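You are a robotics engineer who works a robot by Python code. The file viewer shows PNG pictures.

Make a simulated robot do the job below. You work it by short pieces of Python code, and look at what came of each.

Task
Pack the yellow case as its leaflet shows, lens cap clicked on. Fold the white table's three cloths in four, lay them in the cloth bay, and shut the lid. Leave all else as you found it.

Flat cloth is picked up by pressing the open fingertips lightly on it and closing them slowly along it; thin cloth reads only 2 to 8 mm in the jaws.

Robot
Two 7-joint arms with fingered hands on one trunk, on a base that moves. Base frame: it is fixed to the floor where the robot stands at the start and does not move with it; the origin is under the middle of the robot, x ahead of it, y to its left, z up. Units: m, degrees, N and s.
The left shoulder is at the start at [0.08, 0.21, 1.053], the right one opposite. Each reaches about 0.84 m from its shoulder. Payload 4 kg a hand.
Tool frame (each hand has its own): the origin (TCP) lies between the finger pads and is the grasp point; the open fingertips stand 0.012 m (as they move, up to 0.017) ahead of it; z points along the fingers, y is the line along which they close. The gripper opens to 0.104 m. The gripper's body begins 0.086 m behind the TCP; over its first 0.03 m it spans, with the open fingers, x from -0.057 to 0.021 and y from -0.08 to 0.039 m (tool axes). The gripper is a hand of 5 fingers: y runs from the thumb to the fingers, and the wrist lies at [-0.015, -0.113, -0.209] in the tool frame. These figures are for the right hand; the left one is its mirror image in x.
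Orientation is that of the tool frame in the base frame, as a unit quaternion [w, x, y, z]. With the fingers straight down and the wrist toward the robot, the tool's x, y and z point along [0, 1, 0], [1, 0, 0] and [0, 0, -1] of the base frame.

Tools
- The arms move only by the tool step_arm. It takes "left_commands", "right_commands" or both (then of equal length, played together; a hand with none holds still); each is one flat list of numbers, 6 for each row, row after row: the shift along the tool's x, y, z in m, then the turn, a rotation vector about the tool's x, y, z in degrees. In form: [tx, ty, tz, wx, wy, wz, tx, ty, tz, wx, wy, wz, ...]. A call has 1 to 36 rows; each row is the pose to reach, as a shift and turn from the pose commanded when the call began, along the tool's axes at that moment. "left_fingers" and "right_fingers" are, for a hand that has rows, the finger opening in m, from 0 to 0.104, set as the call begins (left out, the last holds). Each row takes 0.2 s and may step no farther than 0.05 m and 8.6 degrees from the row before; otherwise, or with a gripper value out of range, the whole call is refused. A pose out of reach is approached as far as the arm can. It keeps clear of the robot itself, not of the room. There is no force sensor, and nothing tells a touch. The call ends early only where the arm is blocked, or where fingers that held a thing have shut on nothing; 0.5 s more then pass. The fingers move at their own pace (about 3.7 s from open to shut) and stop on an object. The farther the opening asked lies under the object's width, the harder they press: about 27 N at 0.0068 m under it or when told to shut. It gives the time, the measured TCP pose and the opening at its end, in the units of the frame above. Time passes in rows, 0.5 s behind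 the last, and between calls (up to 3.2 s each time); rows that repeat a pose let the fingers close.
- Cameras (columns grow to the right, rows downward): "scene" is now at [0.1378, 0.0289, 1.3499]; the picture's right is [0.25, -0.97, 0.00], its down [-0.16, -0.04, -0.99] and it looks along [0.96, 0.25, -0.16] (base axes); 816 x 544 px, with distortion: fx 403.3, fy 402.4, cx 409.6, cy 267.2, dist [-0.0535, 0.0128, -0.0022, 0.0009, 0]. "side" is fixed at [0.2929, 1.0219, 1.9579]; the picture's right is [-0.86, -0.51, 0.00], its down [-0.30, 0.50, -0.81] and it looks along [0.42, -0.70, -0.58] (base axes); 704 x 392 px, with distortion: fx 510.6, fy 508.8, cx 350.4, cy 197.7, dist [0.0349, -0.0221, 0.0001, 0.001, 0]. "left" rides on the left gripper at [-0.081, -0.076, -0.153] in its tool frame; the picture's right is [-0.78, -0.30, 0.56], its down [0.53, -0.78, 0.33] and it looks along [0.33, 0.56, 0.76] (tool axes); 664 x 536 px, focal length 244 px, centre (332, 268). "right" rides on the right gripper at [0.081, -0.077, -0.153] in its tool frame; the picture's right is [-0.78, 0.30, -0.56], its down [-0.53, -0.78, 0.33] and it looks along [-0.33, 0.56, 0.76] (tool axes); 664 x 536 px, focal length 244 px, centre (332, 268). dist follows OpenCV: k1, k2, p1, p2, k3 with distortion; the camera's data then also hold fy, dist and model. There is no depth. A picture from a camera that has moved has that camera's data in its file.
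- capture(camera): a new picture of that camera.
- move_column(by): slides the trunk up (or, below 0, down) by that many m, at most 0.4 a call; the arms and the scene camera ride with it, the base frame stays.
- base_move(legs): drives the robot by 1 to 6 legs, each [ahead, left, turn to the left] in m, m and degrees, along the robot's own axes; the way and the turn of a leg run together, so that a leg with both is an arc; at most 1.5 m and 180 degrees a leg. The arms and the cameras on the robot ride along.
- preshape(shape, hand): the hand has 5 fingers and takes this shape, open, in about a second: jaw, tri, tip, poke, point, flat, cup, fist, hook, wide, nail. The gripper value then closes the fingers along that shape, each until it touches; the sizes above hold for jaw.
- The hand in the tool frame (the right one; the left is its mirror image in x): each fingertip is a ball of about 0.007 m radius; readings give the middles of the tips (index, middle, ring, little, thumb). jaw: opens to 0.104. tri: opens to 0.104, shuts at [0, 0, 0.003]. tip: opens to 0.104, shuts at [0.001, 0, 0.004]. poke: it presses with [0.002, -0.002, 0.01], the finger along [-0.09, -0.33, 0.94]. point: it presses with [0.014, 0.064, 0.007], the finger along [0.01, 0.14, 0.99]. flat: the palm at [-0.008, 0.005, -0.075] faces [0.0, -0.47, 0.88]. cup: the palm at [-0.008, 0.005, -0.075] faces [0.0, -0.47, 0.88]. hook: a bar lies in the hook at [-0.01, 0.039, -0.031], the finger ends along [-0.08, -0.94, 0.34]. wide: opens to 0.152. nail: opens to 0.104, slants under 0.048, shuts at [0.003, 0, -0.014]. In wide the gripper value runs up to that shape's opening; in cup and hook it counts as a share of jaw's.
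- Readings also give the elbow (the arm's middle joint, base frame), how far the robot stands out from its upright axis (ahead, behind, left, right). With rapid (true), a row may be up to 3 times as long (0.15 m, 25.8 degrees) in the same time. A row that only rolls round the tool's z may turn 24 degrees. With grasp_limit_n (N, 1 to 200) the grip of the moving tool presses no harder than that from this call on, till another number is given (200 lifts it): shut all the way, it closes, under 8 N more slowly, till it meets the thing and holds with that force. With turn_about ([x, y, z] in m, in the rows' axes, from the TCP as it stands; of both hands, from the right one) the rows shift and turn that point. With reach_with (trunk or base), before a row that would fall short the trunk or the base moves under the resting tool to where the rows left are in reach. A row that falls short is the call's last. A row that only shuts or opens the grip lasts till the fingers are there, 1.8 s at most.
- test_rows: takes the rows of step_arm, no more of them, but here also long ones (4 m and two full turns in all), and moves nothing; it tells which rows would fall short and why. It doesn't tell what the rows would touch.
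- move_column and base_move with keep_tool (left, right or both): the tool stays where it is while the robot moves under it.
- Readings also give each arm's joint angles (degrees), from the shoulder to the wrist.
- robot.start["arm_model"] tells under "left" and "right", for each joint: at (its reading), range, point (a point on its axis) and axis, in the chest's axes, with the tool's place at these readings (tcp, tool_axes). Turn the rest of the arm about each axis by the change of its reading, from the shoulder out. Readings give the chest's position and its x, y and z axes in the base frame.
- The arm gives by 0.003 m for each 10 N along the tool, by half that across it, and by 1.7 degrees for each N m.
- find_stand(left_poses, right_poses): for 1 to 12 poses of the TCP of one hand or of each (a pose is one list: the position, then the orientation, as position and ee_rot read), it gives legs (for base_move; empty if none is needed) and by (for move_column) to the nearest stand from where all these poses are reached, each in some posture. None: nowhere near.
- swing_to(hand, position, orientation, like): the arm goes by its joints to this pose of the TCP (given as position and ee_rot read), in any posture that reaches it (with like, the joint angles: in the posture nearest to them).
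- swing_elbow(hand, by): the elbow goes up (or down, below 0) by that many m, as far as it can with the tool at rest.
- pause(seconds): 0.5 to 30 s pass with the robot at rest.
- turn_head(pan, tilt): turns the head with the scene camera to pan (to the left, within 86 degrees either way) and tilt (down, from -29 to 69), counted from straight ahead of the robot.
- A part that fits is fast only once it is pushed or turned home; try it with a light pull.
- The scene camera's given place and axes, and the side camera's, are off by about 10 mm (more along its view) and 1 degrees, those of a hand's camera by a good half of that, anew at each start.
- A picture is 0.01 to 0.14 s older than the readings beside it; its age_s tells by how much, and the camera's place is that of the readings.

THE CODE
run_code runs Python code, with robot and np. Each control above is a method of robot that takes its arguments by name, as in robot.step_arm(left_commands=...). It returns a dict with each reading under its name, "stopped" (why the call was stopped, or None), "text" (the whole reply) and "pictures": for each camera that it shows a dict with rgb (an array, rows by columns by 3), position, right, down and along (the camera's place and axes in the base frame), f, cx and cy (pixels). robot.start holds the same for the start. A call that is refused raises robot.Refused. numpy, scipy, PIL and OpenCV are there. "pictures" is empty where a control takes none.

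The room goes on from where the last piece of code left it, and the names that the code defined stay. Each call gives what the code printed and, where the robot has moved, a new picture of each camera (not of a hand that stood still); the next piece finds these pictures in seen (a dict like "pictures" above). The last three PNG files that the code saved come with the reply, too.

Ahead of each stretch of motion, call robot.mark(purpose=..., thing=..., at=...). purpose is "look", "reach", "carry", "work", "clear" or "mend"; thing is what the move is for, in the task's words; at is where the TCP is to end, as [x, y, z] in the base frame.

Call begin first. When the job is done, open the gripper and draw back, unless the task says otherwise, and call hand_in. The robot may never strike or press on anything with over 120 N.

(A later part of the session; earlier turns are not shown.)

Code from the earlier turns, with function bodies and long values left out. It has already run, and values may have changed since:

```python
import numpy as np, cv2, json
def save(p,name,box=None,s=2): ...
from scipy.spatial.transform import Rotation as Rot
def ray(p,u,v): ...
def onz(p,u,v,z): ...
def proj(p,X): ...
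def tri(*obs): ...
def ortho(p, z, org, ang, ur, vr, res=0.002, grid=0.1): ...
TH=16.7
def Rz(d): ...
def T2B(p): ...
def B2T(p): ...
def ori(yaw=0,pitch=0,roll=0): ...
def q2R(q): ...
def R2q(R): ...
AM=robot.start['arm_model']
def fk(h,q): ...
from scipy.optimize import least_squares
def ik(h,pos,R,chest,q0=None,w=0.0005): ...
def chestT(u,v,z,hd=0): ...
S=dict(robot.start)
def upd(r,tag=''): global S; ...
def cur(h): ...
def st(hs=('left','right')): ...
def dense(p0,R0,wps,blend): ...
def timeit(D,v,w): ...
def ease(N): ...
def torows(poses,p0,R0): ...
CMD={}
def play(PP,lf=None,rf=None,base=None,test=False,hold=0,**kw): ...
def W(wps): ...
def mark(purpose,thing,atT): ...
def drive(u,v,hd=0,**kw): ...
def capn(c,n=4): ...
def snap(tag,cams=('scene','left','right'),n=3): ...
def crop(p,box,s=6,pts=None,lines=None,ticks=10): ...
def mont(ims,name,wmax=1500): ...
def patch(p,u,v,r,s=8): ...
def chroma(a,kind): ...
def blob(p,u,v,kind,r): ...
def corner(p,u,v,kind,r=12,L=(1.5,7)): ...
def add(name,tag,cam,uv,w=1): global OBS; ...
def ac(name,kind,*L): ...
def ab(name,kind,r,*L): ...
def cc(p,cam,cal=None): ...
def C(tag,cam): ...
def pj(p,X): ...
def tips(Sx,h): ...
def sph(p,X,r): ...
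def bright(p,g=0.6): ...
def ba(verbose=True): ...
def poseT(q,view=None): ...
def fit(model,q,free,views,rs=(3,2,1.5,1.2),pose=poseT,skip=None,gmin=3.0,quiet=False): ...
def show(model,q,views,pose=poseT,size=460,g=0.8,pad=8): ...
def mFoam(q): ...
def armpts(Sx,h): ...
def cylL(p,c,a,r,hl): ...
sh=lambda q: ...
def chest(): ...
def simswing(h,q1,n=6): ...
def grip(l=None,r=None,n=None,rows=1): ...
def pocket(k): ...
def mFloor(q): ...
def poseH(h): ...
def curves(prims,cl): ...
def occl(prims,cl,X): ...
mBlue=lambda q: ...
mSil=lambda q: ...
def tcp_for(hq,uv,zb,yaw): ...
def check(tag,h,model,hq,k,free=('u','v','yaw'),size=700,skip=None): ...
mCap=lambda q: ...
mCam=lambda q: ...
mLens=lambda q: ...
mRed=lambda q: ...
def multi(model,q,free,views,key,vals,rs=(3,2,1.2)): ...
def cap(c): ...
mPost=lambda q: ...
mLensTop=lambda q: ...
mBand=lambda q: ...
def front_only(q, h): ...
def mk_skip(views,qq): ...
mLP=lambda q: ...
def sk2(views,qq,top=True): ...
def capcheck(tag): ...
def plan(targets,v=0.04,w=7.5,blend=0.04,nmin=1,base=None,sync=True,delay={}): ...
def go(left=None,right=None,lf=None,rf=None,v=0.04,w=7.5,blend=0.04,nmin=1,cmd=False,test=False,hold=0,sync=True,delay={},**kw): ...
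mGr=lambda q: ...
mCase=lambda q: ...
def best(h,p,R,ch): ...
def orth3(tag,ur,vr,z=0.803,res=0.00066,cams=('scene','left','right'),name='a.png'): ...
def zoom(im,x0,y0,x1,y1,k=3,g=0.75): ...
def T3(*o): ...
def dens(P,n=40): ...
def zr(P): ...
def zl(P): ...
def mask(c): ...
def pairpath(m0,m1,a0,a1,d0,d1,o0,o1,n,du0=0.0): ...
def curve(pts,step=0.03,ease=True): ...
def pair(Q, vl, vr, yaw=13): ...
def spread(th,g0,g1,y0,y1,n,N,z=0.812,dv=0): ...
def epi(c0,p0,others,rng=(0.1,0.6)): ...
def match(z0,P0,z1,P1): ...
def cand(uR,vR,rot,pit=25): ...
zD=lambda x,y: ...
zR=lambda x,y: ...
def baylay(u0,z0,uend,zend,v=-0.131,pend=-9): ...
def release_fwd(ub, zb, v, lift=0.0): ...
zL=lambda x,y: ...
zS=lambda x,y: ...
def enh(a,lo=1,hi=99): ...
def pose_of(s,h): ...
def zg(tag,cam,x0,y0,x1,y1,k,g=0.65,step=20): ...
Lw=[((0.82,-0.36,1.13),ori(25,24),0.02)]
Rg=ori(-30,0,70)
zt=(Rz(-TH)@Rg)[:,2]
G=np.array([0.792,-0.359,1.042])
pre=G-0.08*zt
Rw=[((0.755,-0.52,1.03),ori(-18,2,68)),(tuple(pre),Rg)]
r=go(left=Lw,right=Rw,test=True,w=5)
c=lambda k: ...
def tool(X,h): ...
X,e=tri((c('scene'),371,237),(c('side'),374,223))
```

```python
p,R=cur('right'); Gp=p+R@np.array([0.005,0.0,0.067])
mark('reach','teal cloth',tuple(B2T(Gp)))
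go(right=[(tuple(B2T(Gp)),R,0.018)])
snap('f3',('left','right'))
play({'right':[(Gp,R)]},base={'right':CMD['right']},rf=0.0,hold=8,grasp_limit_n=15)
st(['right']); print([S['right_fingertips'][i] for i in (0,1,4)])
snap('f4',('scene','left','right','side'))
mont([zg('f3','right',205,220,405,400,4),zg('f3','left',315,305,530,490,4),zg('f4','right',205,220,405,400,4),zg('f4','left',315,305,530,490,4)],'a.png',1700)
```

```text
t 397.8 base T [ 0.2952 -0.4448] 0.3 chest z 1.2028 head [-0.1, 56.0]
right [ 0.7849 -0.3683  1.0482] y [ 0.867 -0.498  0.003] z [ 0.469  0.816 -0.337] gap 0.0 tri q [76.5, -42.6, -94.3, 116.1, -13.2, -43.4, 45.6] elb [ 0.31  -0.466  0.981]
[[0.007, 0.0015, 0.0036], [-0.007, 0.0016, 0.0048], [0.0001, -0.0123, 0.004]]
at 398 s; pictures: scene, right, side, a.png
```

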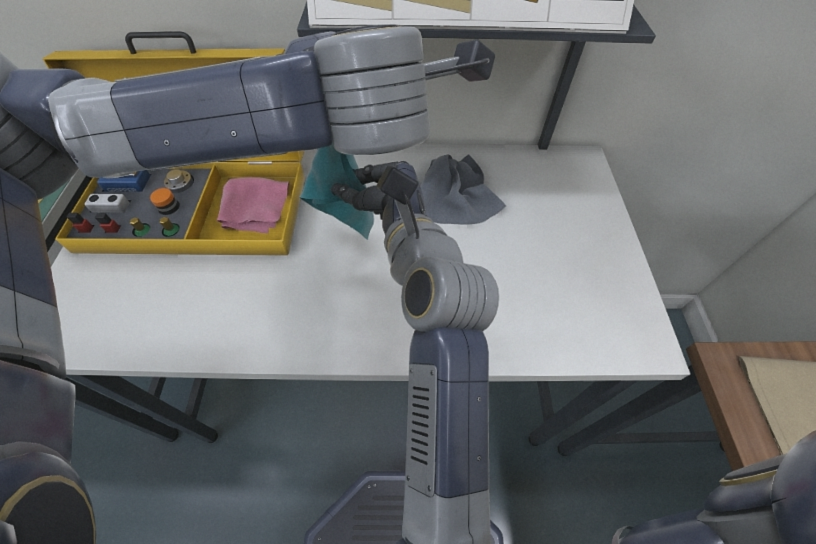

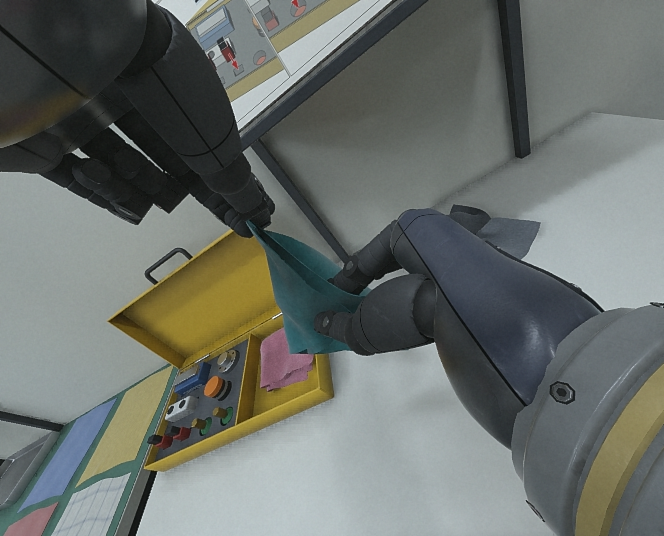

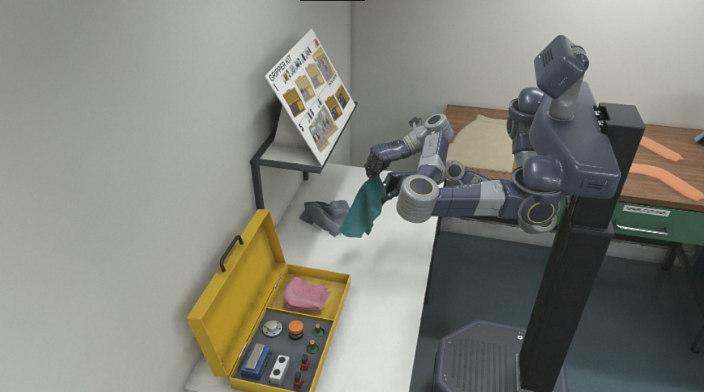

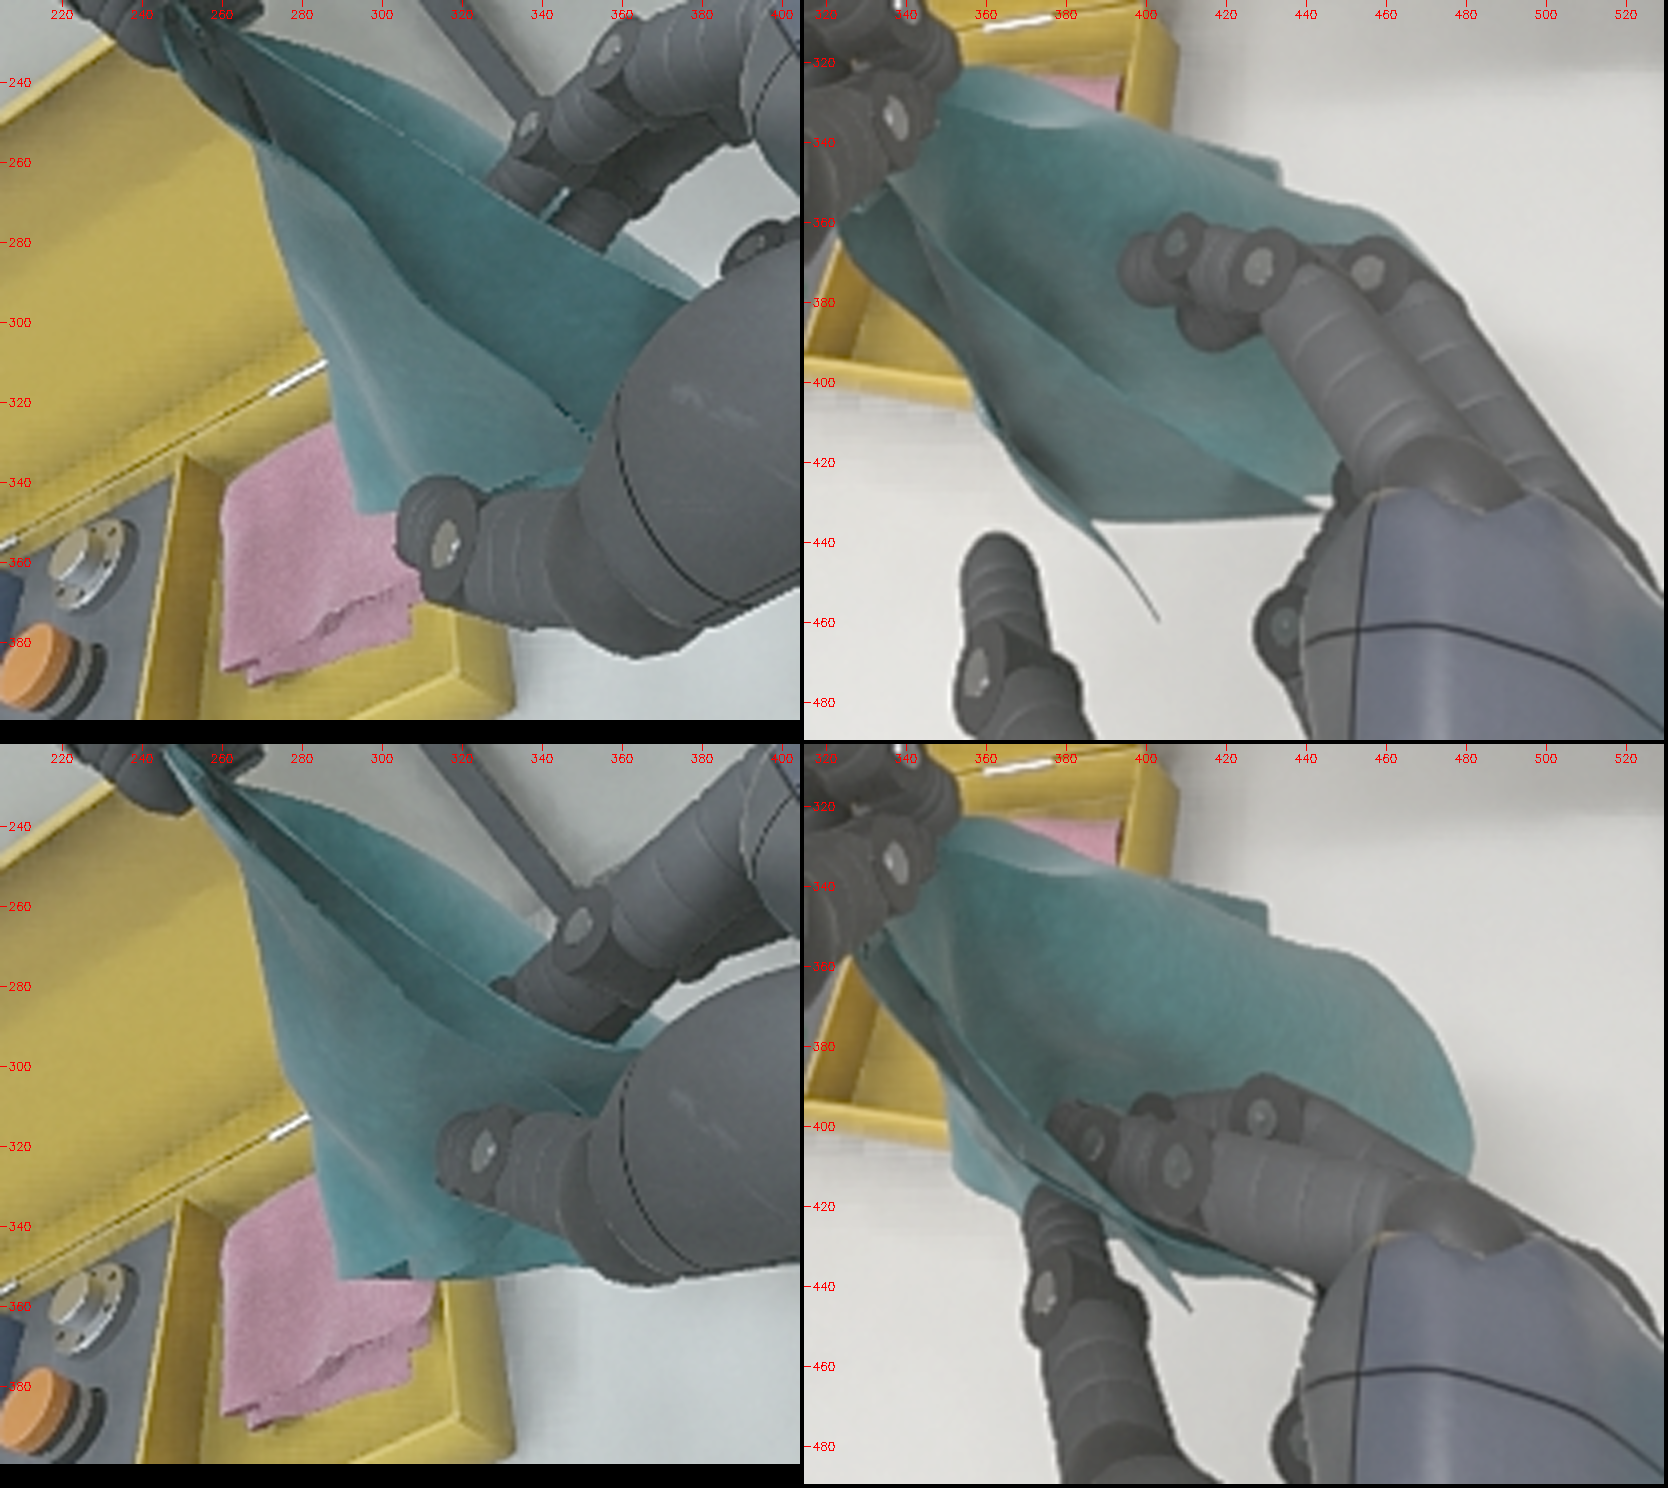

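```python
Lw=[((0.815,-0.31,1.15),ori(12,20,-10)),((0.795,-0.245,1.11),ori(-8,10,-45))]
Rw=[((0.80,-0.42,1.07),ori(-12,4,58)),((0.80,-0.44,1.12),ori(8,12,35))]
PP=plan({'left':W(Lw),'right':W(Rw)},0.03,5.5,0.04,1,None,False,{'left':3,'right':5})
r=play(PP,test=True)
if 'every row is in reach' in r['text']:
    mark('work','teal cloth',(0.80,-0.44,1.12))
    play(PP,lf=0.05)
    st()
    snap('f5',('scene','left','right','side'),n=5)
```

```text
17 rows; right hand would fall short: row 11, 12, 13, 14, 15, 16, 17 (row 11: joint 1, 2 at its end (1 is at the shoulder); short by 0.004 m and 1.0 degrees; another posture of the arm reaches the last pose; with reach_with the robot looks for a place from which the rows are in reach)
left fingertips at the last pose, as now bent (base frame): [[0.834, -0.015, 1.114], [0.831, 0.0, 1.1], [0.813, 0.056, 1.138], [0.811, 0.067, 1.132], [0.829, -0.009, 1.109]]
right fingertips at the last pose, as now bent (base frame): [[0.891, -0.183, 1.122], [0.897, -0.193, 1.113], [0.905, -0.249, 1.158], [0.91, -0.261, 1.155], [0.882, -0.194, 1.115]]
at 398 s; pictures: scene, side
```

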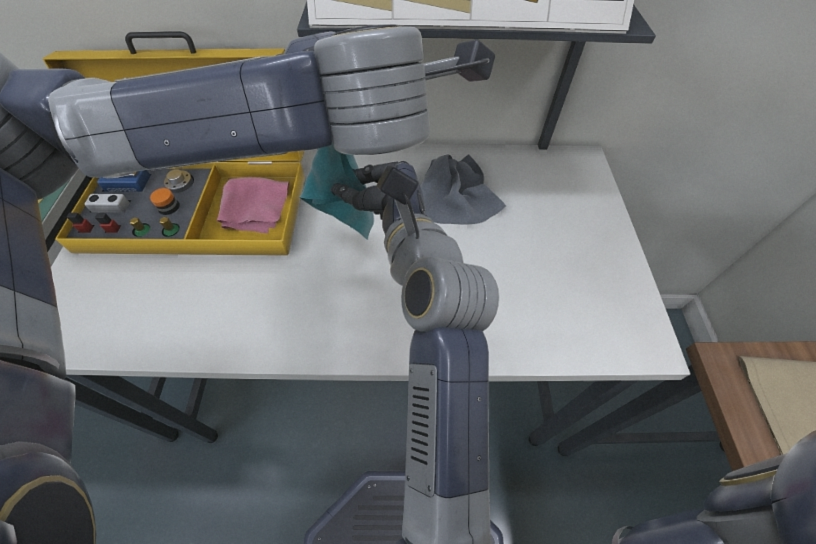

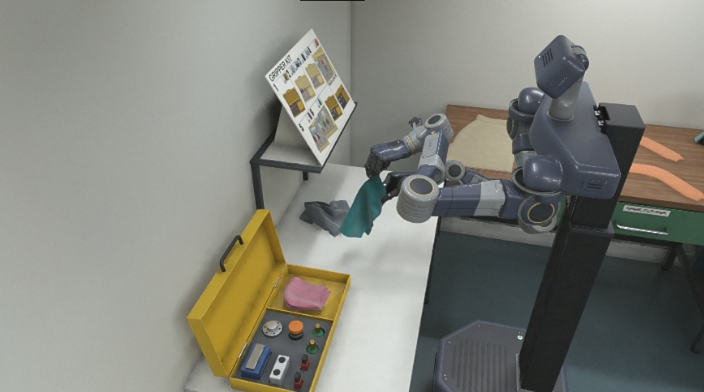

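```python
for Rw in ([((0.79,-0.47,1.05),ori(-5,4,68)),((0.80,-0.50,1.11),ori(8,12,35))],
           [((0.79,-0.50,1.04),ori(0,4,72)),((0.80,-0.52,1.10),ori(8,12,35))],
           [((0.80,-0.52,1.06),ori(-10,10,60)),((0.80,-0.54,1.10),ori(8,15,35))],
           [((0.80,-0.44,1.05),ori(10,10,75)),((0.80,-0.46,1.10),ori(12,15,40))]):
    r=robot.test_rows(right_commands=torows(plan({'right':W(Rw)},0.03,5.5)['right'],*cur('right'))); print(r['text'].split('\n')[0]); print([k for k in r.keys()])
```

```text
right hand would fall short: row 5, 6, 7, 8, 9, 10, 11, 12 (row 5: joint 1 at its end (1 is at the shoulder); short by 0.017 m and 5.0 degrees; another posture of the arm reaches the last pose; with reach_with the robot looks for a place from which the rows are in reach)
['stopped', 'text', 'right hand would fall short', 'right fingertips at the last pose, as now bent (base frame)', 'pictures']
right hand would fall short: row 5, 6, 7, 8, 9, 10, 11, 12, 13, 14 (row 5: joint 1 at its end (1 is at the shoulder); short by 0.016 m and 4.0 degrees; another posture of the arm reaches the last pose; with reach_with the robot looks for a place from which the rows are in reach)
['stopped', 'text', 'right hand would fall short', 'right fingertips at the last pose, as now bent (base frame)', 'pictures']
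right hand would fall short: row 5, 6, 7, 8, 9, 10, 11, 12 (row 5: joint 1 at its end (1 is at the shoulder); short by 0.021 m and 3.0 degrees; another posture of the arm reaches the last pose; with reach_with the robot looks for a place from which the rows are in reach)
['stopped', 'text', 'right hand would fall short', 'right fingertips at the last pose, as now bent (base frame)', 'pictures']
right hand would fall short: row 6, 7, 8, 9, 10, 11, 12, 13, 14, 15 (row 6: joint 1 at its end (1 is at the shoulder); short by 0.005 m and 3.0 degrees; another posture of the arm reaches the last pose; with reach_with the robot looks for a place from which the rows are in reach)
['stopped', 'text', 'right hand would fall short', 'right fingertips at the last pose, as now bent (base frame)', 'pictures']
at 398 s; pictures: scene, side
```

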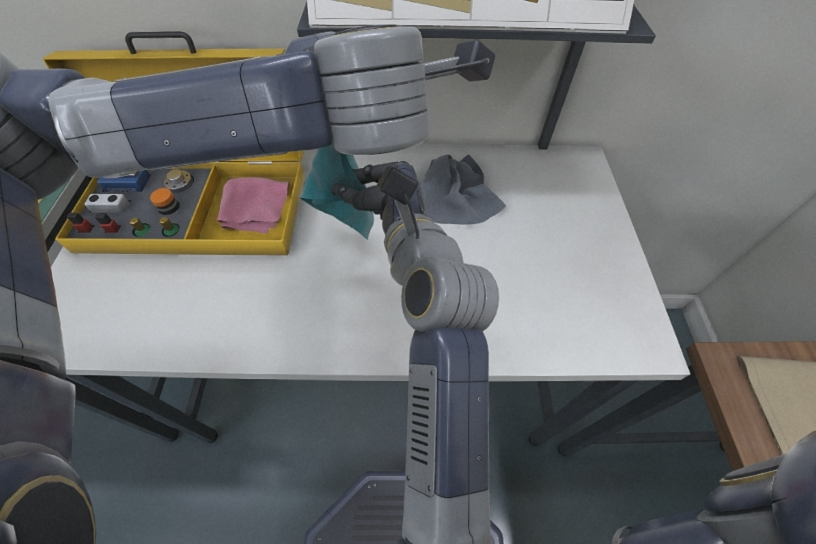

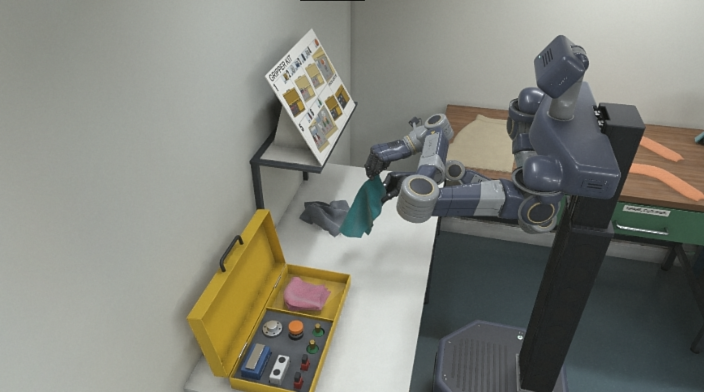

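```python
print([k for k in S if 'chest' in k])
def chest():
    ks=[k for k in S if 'chest' in k and 'position' not in k]
    A=np.array(S[ks[0]]) if len(ks)==1 else np.array([S[k] for k in ks])
    return np.array(S['chest position']),A.reshape(3,3).T
ch=chest(); q0=np.array(S['right_joint angles'])
a,b,pts,_=fk('right',q0); print(B2T(ch[1]@a+ch[0]),B2T(cur('right')[0]))
tp,tR=T2B((0.80,-0.45,1.11)),ori(8,12,35)
for g in ([30,45,-45,120,40,-85,30],[50,40,-70,120,40,-70,45],[20,20,-30,120,30,-90,20]):
    q1,e,P=ik('right',tp,tR,ch,np.array(g,float)); print(q1,e,P)
    for s in np.linspace(0,1,6):
        a,b,pts,_=fk('right',q0*(1-s)+q1*s); print('   ',B2T(ch[1]@a+ch[0]).round(3),(Rz(-TH)@ch[1]@b)[:,2].round(2),B2T(ch[1]@pts[3]+ch[0]).round(2))
```

```text
['chest position', 'chest axes']
[ 0.7825 -0.3699  1.0494] [ 0.7849 -0.3683  1.0482]
[ 21.  50. -38. 111.  42. -84.  48.] 0.0 [[ 0.581 -0.746  1.   ]
 [ 0.675 -0.601  1.246]]
    [ 0.782 -0.37   1.049] [ 0.47  0.82 -0.33] [ 0.31 -0.47  0.98]
    [ 0.748 -0.389  0.943] [ 0.27  0.8  -0.54] [ 0.31 -0.55  0.93]
    [ 0.746 -0.439  0.898] [ 0.14  0.71 -0.68] [ 0.34 -0.64  0.9 ]
    [ 0.772 -0.479  0.918] [ 0.09  0.64 -0.77] [ 0.41 -0.71  0.91]
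    [ 0.802 -0.484  0.995] [ 0.09  0.59 -0.8 ] [ 0.49 -0.75  0.94]
    [ 0.803 -0.453  1.109] [ 0.09  0.6  -0.8 ] [ 0.58 -0.75  1.  ]
[ 32.  61. -55. 111.  50. -74.  58.] 0.0 [[ 0.586 -0.807  1.046]
 [ 0.675 -0.601  1.246]]
    [ 0.782 -0.37   1.049] [ 0.47  0.82 -0.33] [ 0.31 -0.47  0.98]
    [ 0.756 -0.386  0.961] [ 0.3   0.81 -0.5 ] [ 0.32 -0.56  0.92]
    [ 0.757 -0.429  0.922] [ 0.18  0.76 -0.63] [ 0.36 -0.66  0.9 ]
    [ 0.779 -0.466  0.94 ] [ 0.12  0.69 -0.71] [ 0.42 -0.74  0.92]
    [ 0.803 -0.474  1.008] [ 0.09  0.63 -0.77] [ 0.51 -0.79  0.97]
    [ 0.799 -0.446  1.109] [ 0.08  0.59 -0.8 ] [ 0.59 -0.81  1.05]
[  8.  45. -22. 111.  35. -91.  39.] 0.0 [[ 0.574 -0.691  0.977]
 [ 0.675 -0.601  1.246]]
    [ 0.782 -0.37   1.049] [ 0.47  0.82 -0.33] [ 0.31 -0.47  0.98]
    [ 0.739 -0.393  0.926] [ 0.24  0.77 -0.59] [ 0.3  -0.55  0.93]
    [ 0.735 -0.451  0.877] [ 0.11  0.66 -0.75] [ 0.33 -0.63  0.91]
    [ 0.766 -0.493  0.901] [ 0.07  0.56 -0.83] [ 0.4  -0.69  0.91]
    [ 0.801 -0.491  0.987] [ 0.08  0.54 -0.84] [ 0.49 -0.71  0.93]
    [ 0.802 -0.451  1.11 ] [ 0.09  0.59 -0.8 ] [ 0.57 -0.69  0.98]
at 398 s; pictures: none, as the robot has not moved
```

```python
Lw=[((0.815,-0.31,1.15),ori(12,20,-10)),((0.795,-0.245,1.10),ori(-8,10,-45))]
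PP=plan({'left':W(Lw)},0.035,7,0.04,1,None,False,{'left':3})
mark('clear','teal cloth',(0.795,-0.245,1.10))
play(PP,lf=0.05)
q=Rot.from_matrix(tR).as_quat()
mark('work','teal cloth',(0.80,-0.45,1.11))
try:
    r=upd(robot.swing_to(hand='right',position=[float(x) for x in tp],orientation=[float(q[3]),float(q[0]),float(q[1]),float(q[2])],like=[28,58,-50,111,48,-77,55])); CMD['right']=(tp,tR); print(r['stopped'])
except robot.Refused as e: print('refused',e)
st()
snap('f5',('scene','left','right','side'),n=5)
```

```text
refused it found no way there; nothing moved
t 401.9 base T [ 0.2952 -0.4448] 0.3 chest z 1.2019 head [-0.1, 56.0]
left [ 0.7948 -0.2441  1.1007] y [ 0.974 -0.142  0.177] z [ 0.021 -0.72  -0.694] gap 0.0498 tri q [69.1, 59.8, -57.3, 101.4, 93.4, -68.3, 21.5] elb [0.449 0.006 1.042]
right [ 0.7847 -0.3677  1.0481] y [ 0.867 -0.498  0.003] z [ 0.469  0.816 -0.337] gap 0.0 tri q [76.7, -42.6, -94.5, 116.2, -13.1, -43.7, 45.5] elb [ 0.311 -0.465  0.98 ]
at 404 s; pictures: scene, left, side
```

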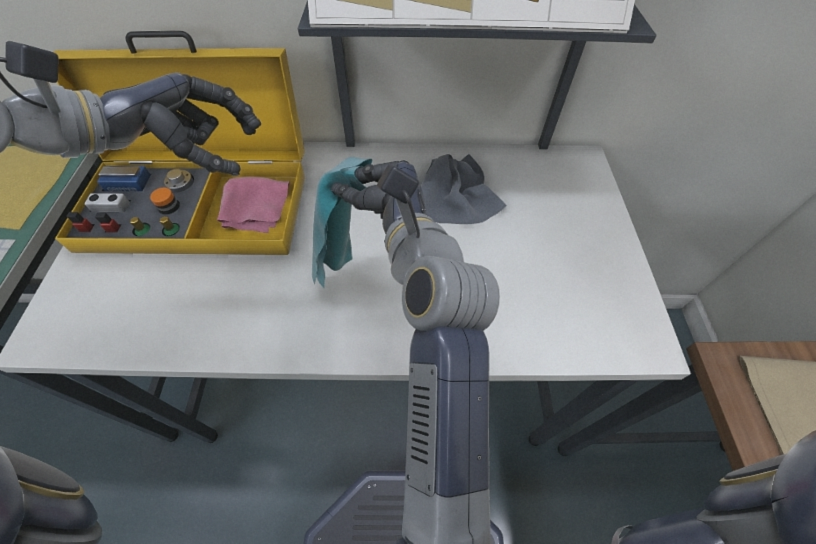

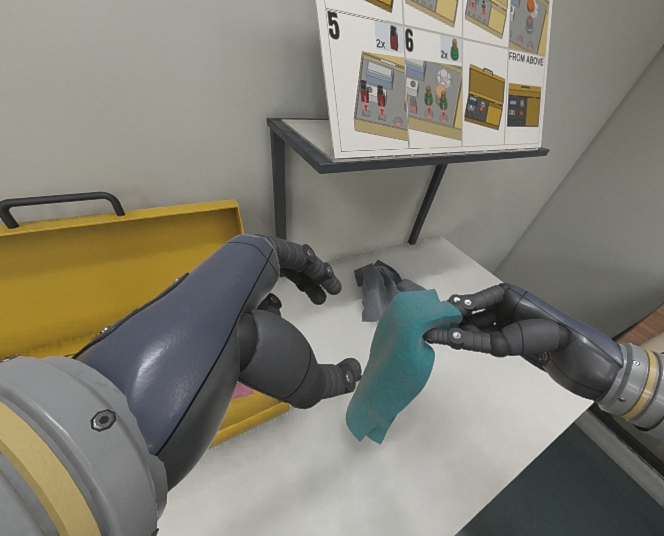

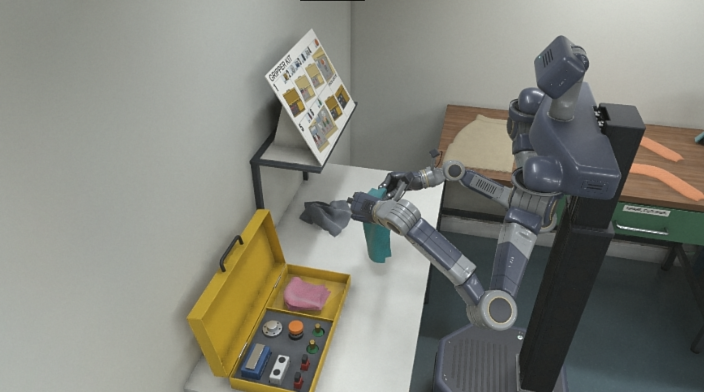

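```python
ch=chest(); q0=np.array(S['right_joint angles'])
def fkT(h,q):
    a,b,pts,_=fk(h,q); return B2T(ch[1]@a+ch[0]),Rz(-TH)@ch[1]@b,np.array([B2T(ch[1]@x+ch[0]) for x in pts])
print(fkT('right',np.array([76,0,-94,116,0,0,0.]))[2][[0,3,5]].round(3))
Rd=Rz(-TH)@ori(8,12,35)
def cost(q):
    p,R,pts=fkT('right',q)
    zs=np.array([fkT('right',q0*(1-s)+q*s)[0][2] for s in np.linspace(0.1,0.9,9)])
    dip=np.maximum(0,min(1.049,p[2])-0.035-zs)
    return np.r_[(p-np.array([0.80,-0.45,1.12]))*np.array([6,6,3]),Rot.from_matrix(R@Rd.T).as_rotvec()*1.0,dip*60,max(0,15-q[1])*0.1]
rg=np.array(AM['right']['range'])
for g in ([76,40,-94,116,30,-50,60],[90,60,-110,116,60,-40,70],[60,20,-70,125,20,-70,50]):
    s=least_squares(cost,np.array(g,float),bounds=(rg[:,0]+3,rg[:,1]-3)); q=s.x
    print(q.round(0),s.cost.round(4))
    for t in np.linspace(0,1,6):
        p,R,pts=fkT('right',q0*(1-t)+q*t); print('   ',p.round(3),R[:,2].round(2),R[:,1].round(2),pts[3].round(2))
for Rw in ([((0.74,-0.45,1.06),ori(-30,0,70)),((0.73,-0.54,1.04),ori(-18,2,68)),((0.77,-0.58,1.04),ori(0,4,60)),((0.80,-0.50,1.11),ori(8,12,35))],
           [((0.72,-0.47,1.05),ori(-30,0,70)),((0.70,-0.52,1.03),ori(-10,0,60)),((0.74,-0.52,1.05),ori(8,8,40)),((0.80,-0.47,1.11),ori(8,12,35))],
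           [((0.75,-0.43,1.06),ori(-30,0,70)),((0.755,-0.52,1.03),ori(-18,2,68)),((0.78,-0.6,0.96),ori(0,4,66)),((0.80,-0.50,1.11),ori(8,12,35))]):
    r=robot.test_rows(right_commands=torows(plan({'right':W(Rw)},0.03,5.5)['right'],*cur('right'))); print(r['text'].split('\n')[0])
```

```text
[[ 0.377 -0.656  1.272]
 [ 0.359 -0.663  0.902]
 [ 0.606 -0.581  1.052]]
[  51.   96. -108.  118.   12.  -23.  126.] 0.0533
    [ 0.782 -0.369  1.049] [ 0.47  0.82 -0.34] [ 0.87 -0.5   0.01] [ 0.31 -0.47  0.98]
    [ 0.777 -0.388  1.021] [ 0.45  0.81 -0.37] [ 0.89 -0.42  0.15] [ 0.33 -0.59  0.91]
    [ 0.771 -0.407  1.007] [ 0.38  0.83 -0.41] [ 0.92 -0.29  0.26] [ 0.39 -0.73  0.91]
    [ 0.768 -0.426  1.003] [ 0.27  0.82 -0.49] [ 0.94 -0.12  0.32] [ 0.46 -0.84  0.98]
    [ 0.77  -0.445  1.012] [ 0.18  0.78 -0.6 ] [0.95 0.03 0.32] [ 0.52 -0.9   1.1 ]
    [ 0.777 -0.463  1.039] [ 0.14  0.68 -0.72] [0.94 0.13 0.3 ] [ 0.55 -0.9   1.24]
[  51.   96. -108.  118.   12.  -23.  126.] 0.0533
    [ 0.782 -0.369  1.049] [ 0.47  0.82 -0.34] [ 0.87 -0.5   0.01] [ 0.31 -0.47  0.98]
    [ 0.777 -0.388  1.021] [ 0.45  0.81 -0.37] [ 0.89 -0.42  0.15] [ 0.33 -0.59  0.91]
    [ 0.771 -0.407  1.007] [ 0.38  0.83 -0.41] [ 0.92 -0.29  0.26] [ 0.39 -0.73  0.91]
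    [ 0.768 -0.426  1.003] [ 0.27  0.82 -0.49] [ 0.94 -0.12  0.32] [ 0.46 -0.84  0.98]
    [ 0.77  -0.445  1.012] [ 0.18  0.78 -0.6 ] [0.95 0.03 0.32] [ 0.52 -0.9   1.1 ]
    [ 0.777 -0.463  1.039] [ 0.14  0.68 -0.72] [0.94 0.13 0.3 ] [ 0.55 -0.9   1.24]
[  51.   96. -108.  118.   12.  -23.  126.] 0.0533
    [ 0.782 -0.369  1.049] [ 0.47  0.82 -0.34] [ 0.87 -0.5   0.01] [ 0.31 -0.47  0.98]
    [ 0.777 -0.388  1.021] [ 0.45  0.81 -0.37] [ 0.89 -0.42  0.15] [ 0.33 -0.59  0.91]
    [ 0.771 -0.407  1.007] [ 0.38  0.83 -0.41] [ 0.92 -0.29  0.26] [ 0.39 -0.73  0.91]
    [ 0.768 -0.426  1.003] [ 0.27  0.82 -0.49] [ 0.94 -0.12  0.32] [ 0.46 -0.84  0.98]
    [ 0.77  -0.445  1.012] [ 0.18  0.78 -0.6 ] [0.95 0.03 0.32] [ 0.52 -0.9   1.1 ]
    [ 0.777 -0.463  1.039] [ 0.14  0.68 -0.72] [0.94 0.13 0.3 ] [ 0.55 -0.9   1.24]
every row is in reach
every row is in reach
every row is in reach
at 404 s; pictures: scene, side
```

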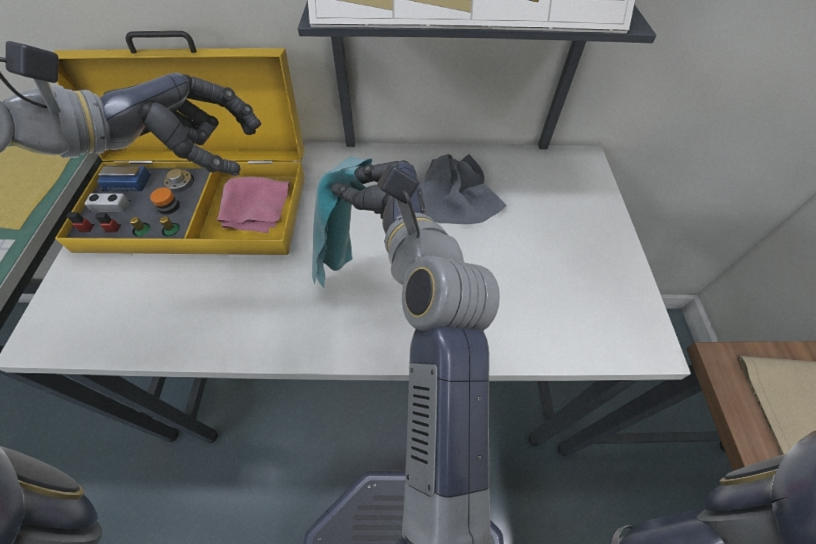

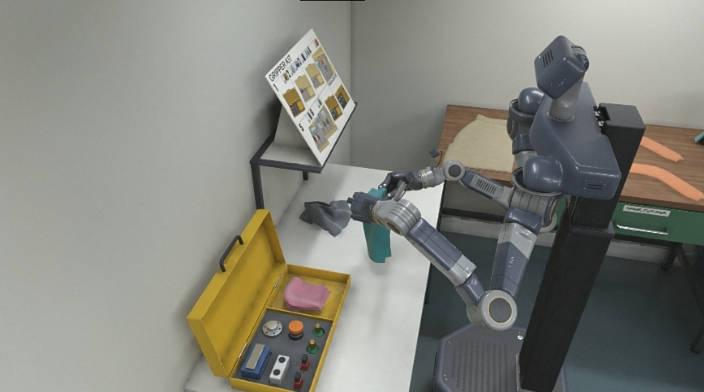

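```python
for Rw in ([((0.725,-0.46,1.05),ori(-24,0,66)),((0.73,-0.50,1.05),ori(-2,5,46)),((0.79,-0.44,1.11),ori(8,10,18))],
           [((0.72,-0.47,1.05),ori(-30,0,70)),((0.70,-0.52,1.03),ori(-10,0,60)),((0.74,-0.52,1.05),ori(8,8,40)),((0.79,-0.44,1.11),ori(8,10,18))]):
    PP=plan({'right':W(Rw)},0.03,5.5)
    r=play(PP,test=True)
    if 'every row is in reach' in r['text']:
        mark('work','teal cloth',(0.79,-0.44,1.11))
        play(PP); break
st()
snap('f5',('scene','left','right','side'),n=5)
```

```text
16 rows; every row is in reach
right fingertips at the last pose, as now bent (base frame): [[0.882, -0.187, 1.11], [0.888, -0.198, 1.104], [0.888, -0.241, 1.163], [0.894, -0.252, 1.164], [0.873, -0.198, 1.105]]
t 407.8 base T [ 0.2952 -0.4448] 0.3 chest z 1.2027 head [-0.1, 56.0]
left [ 0.7951 -0.2448  1.1007] y [ 0.974 -0.143  0.175] z [ 0.02  -0.718 -0.695] gap 0.0498 tri q [69.3, 59.7, -57.4, 101.6, 93.2, -68.4, 21.5] elb [0.448 0.007 1.042]
right [ 0.7898 -0.4398  1.1105] y [0.974 0.137 0.178] z [ 0.125  0.328 -0.936] gap 0.0 tri q [23.3, 73.8, -58.1, 110.4, 45.5, -90.0, 64.9] elb [ 0.634 -0.783  1.109]
at 409 s; pictures: scene, right, side
```

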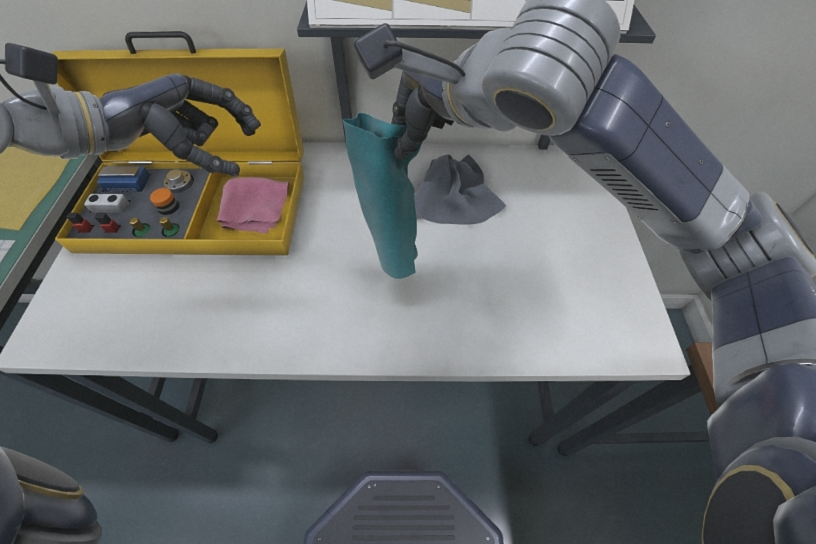

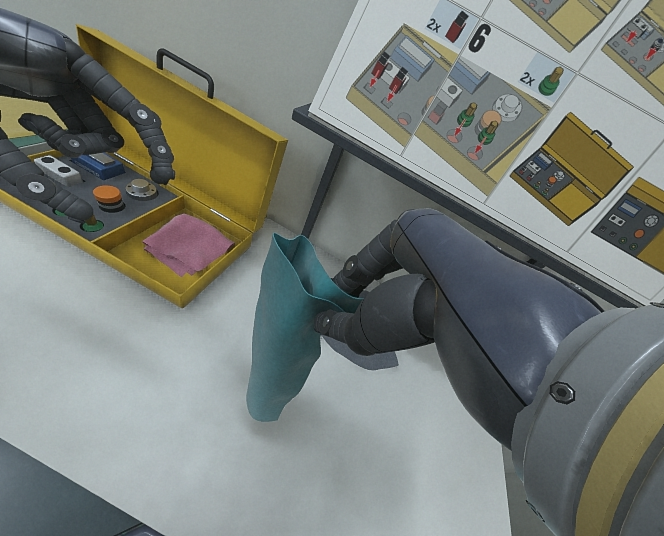

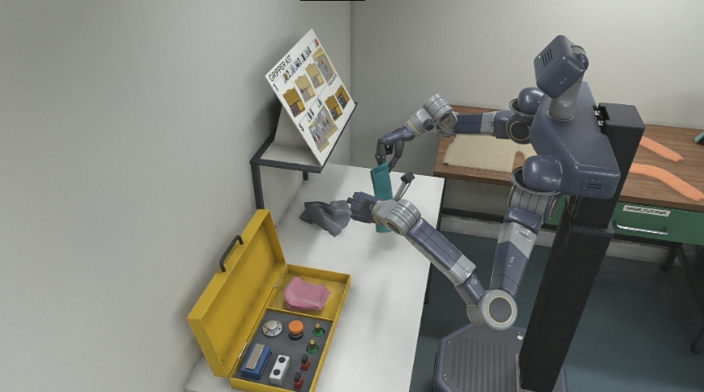

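```python
mont([zg('f5','scene',330,100,440,290,5),zg('f5','right',235,220,395,430,4),zg('f5','side',360,150,410,240,9)],'a.png',1800)
mont([zg('f5','left',200,150,664,536,3)],'b.png',1800)
```

```text
at 409 s; pictures: a.png, b.png
```

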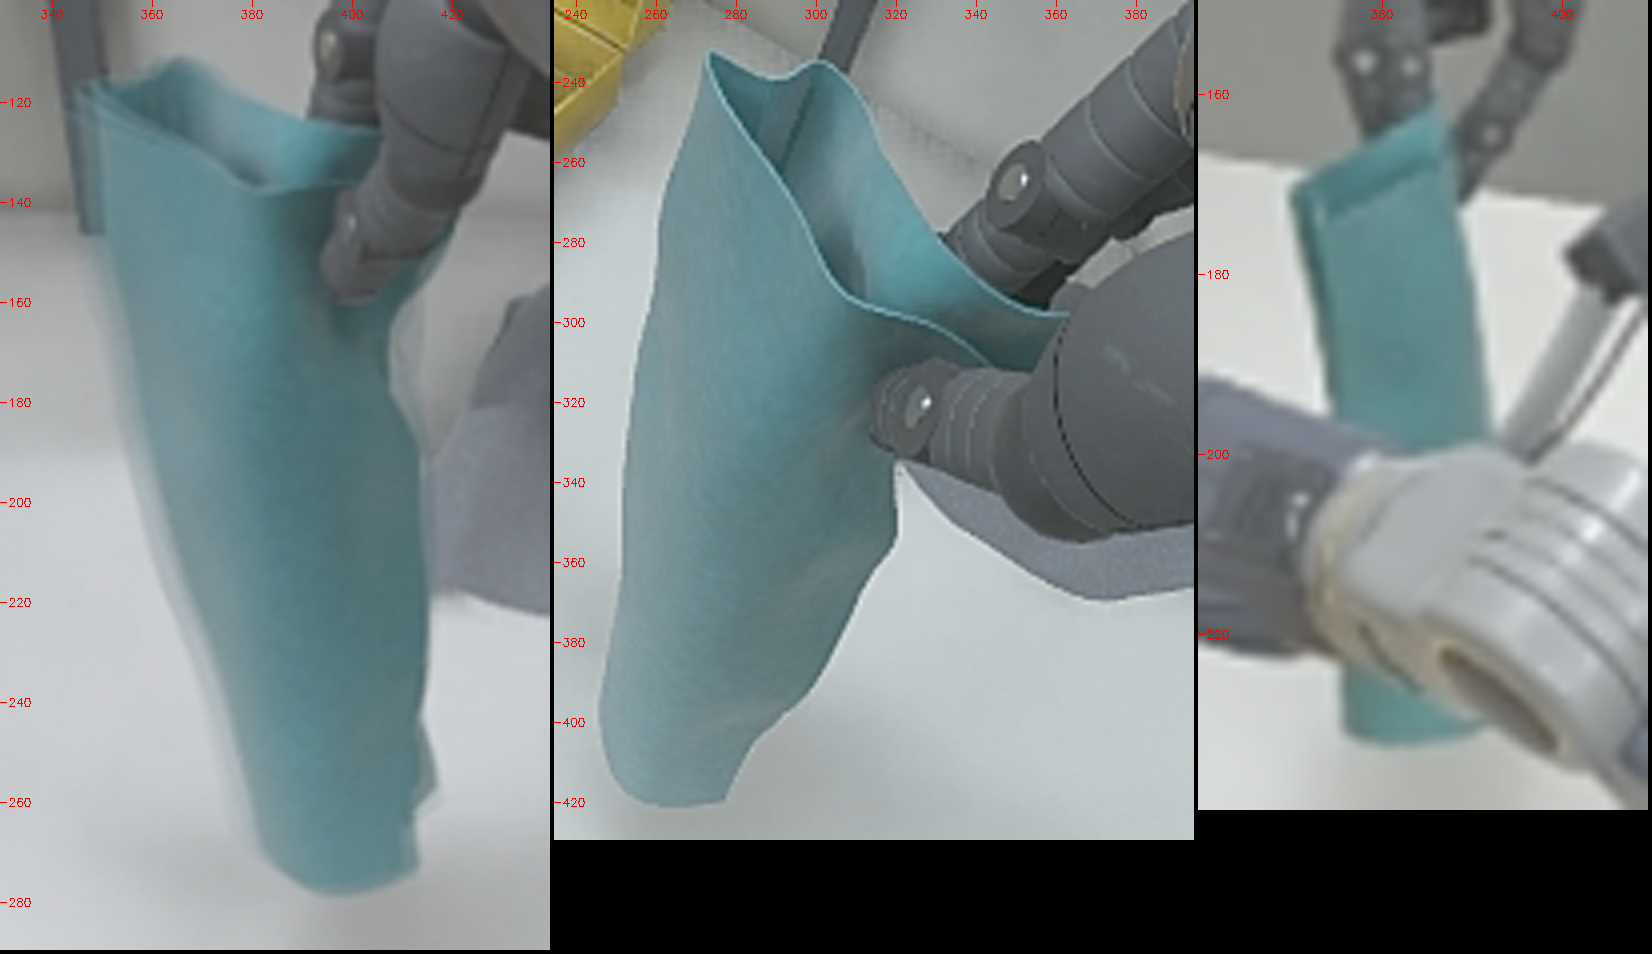

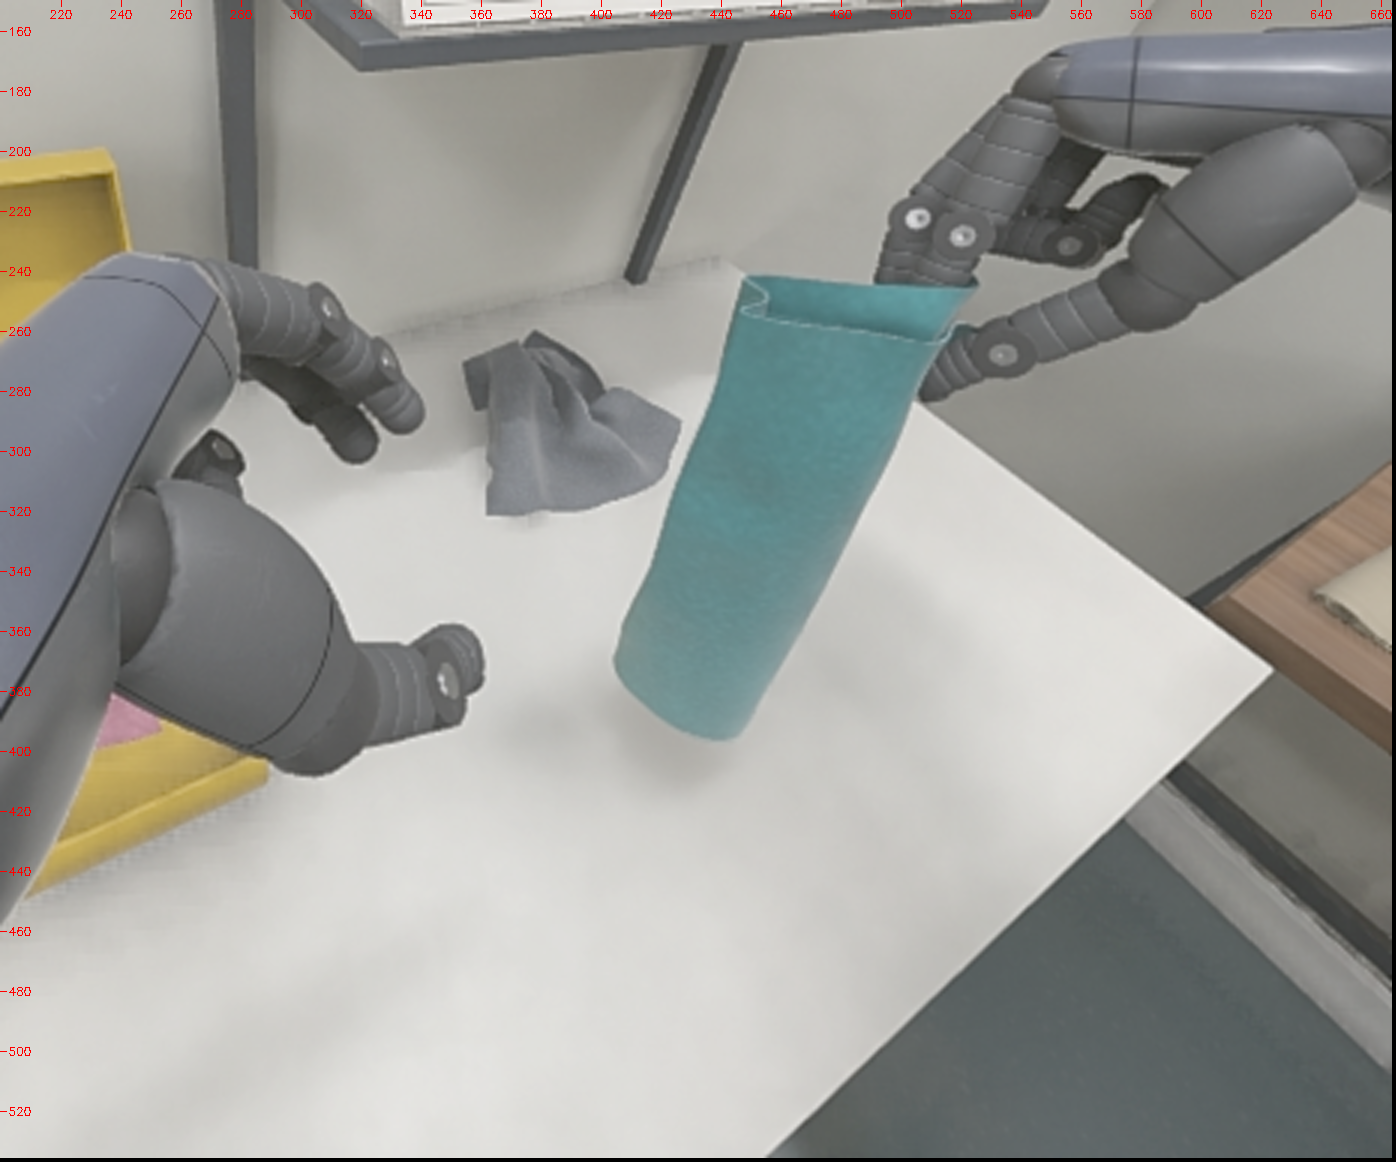

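```python
snap('f6',('scene','left','right','side'),n=5)
mont([zg('f6','scene',335,100,435,170,8,0.65,10),zg('f6','right',260,220,380,340,7,0.65,10),zg('f6','left',435,225,545,300,8,0.65,10),zg('f6','side',362,152,402,192,14,0.65,10)],'a.png',1700)
```

```text
at 409 s; pictures: a.png
```

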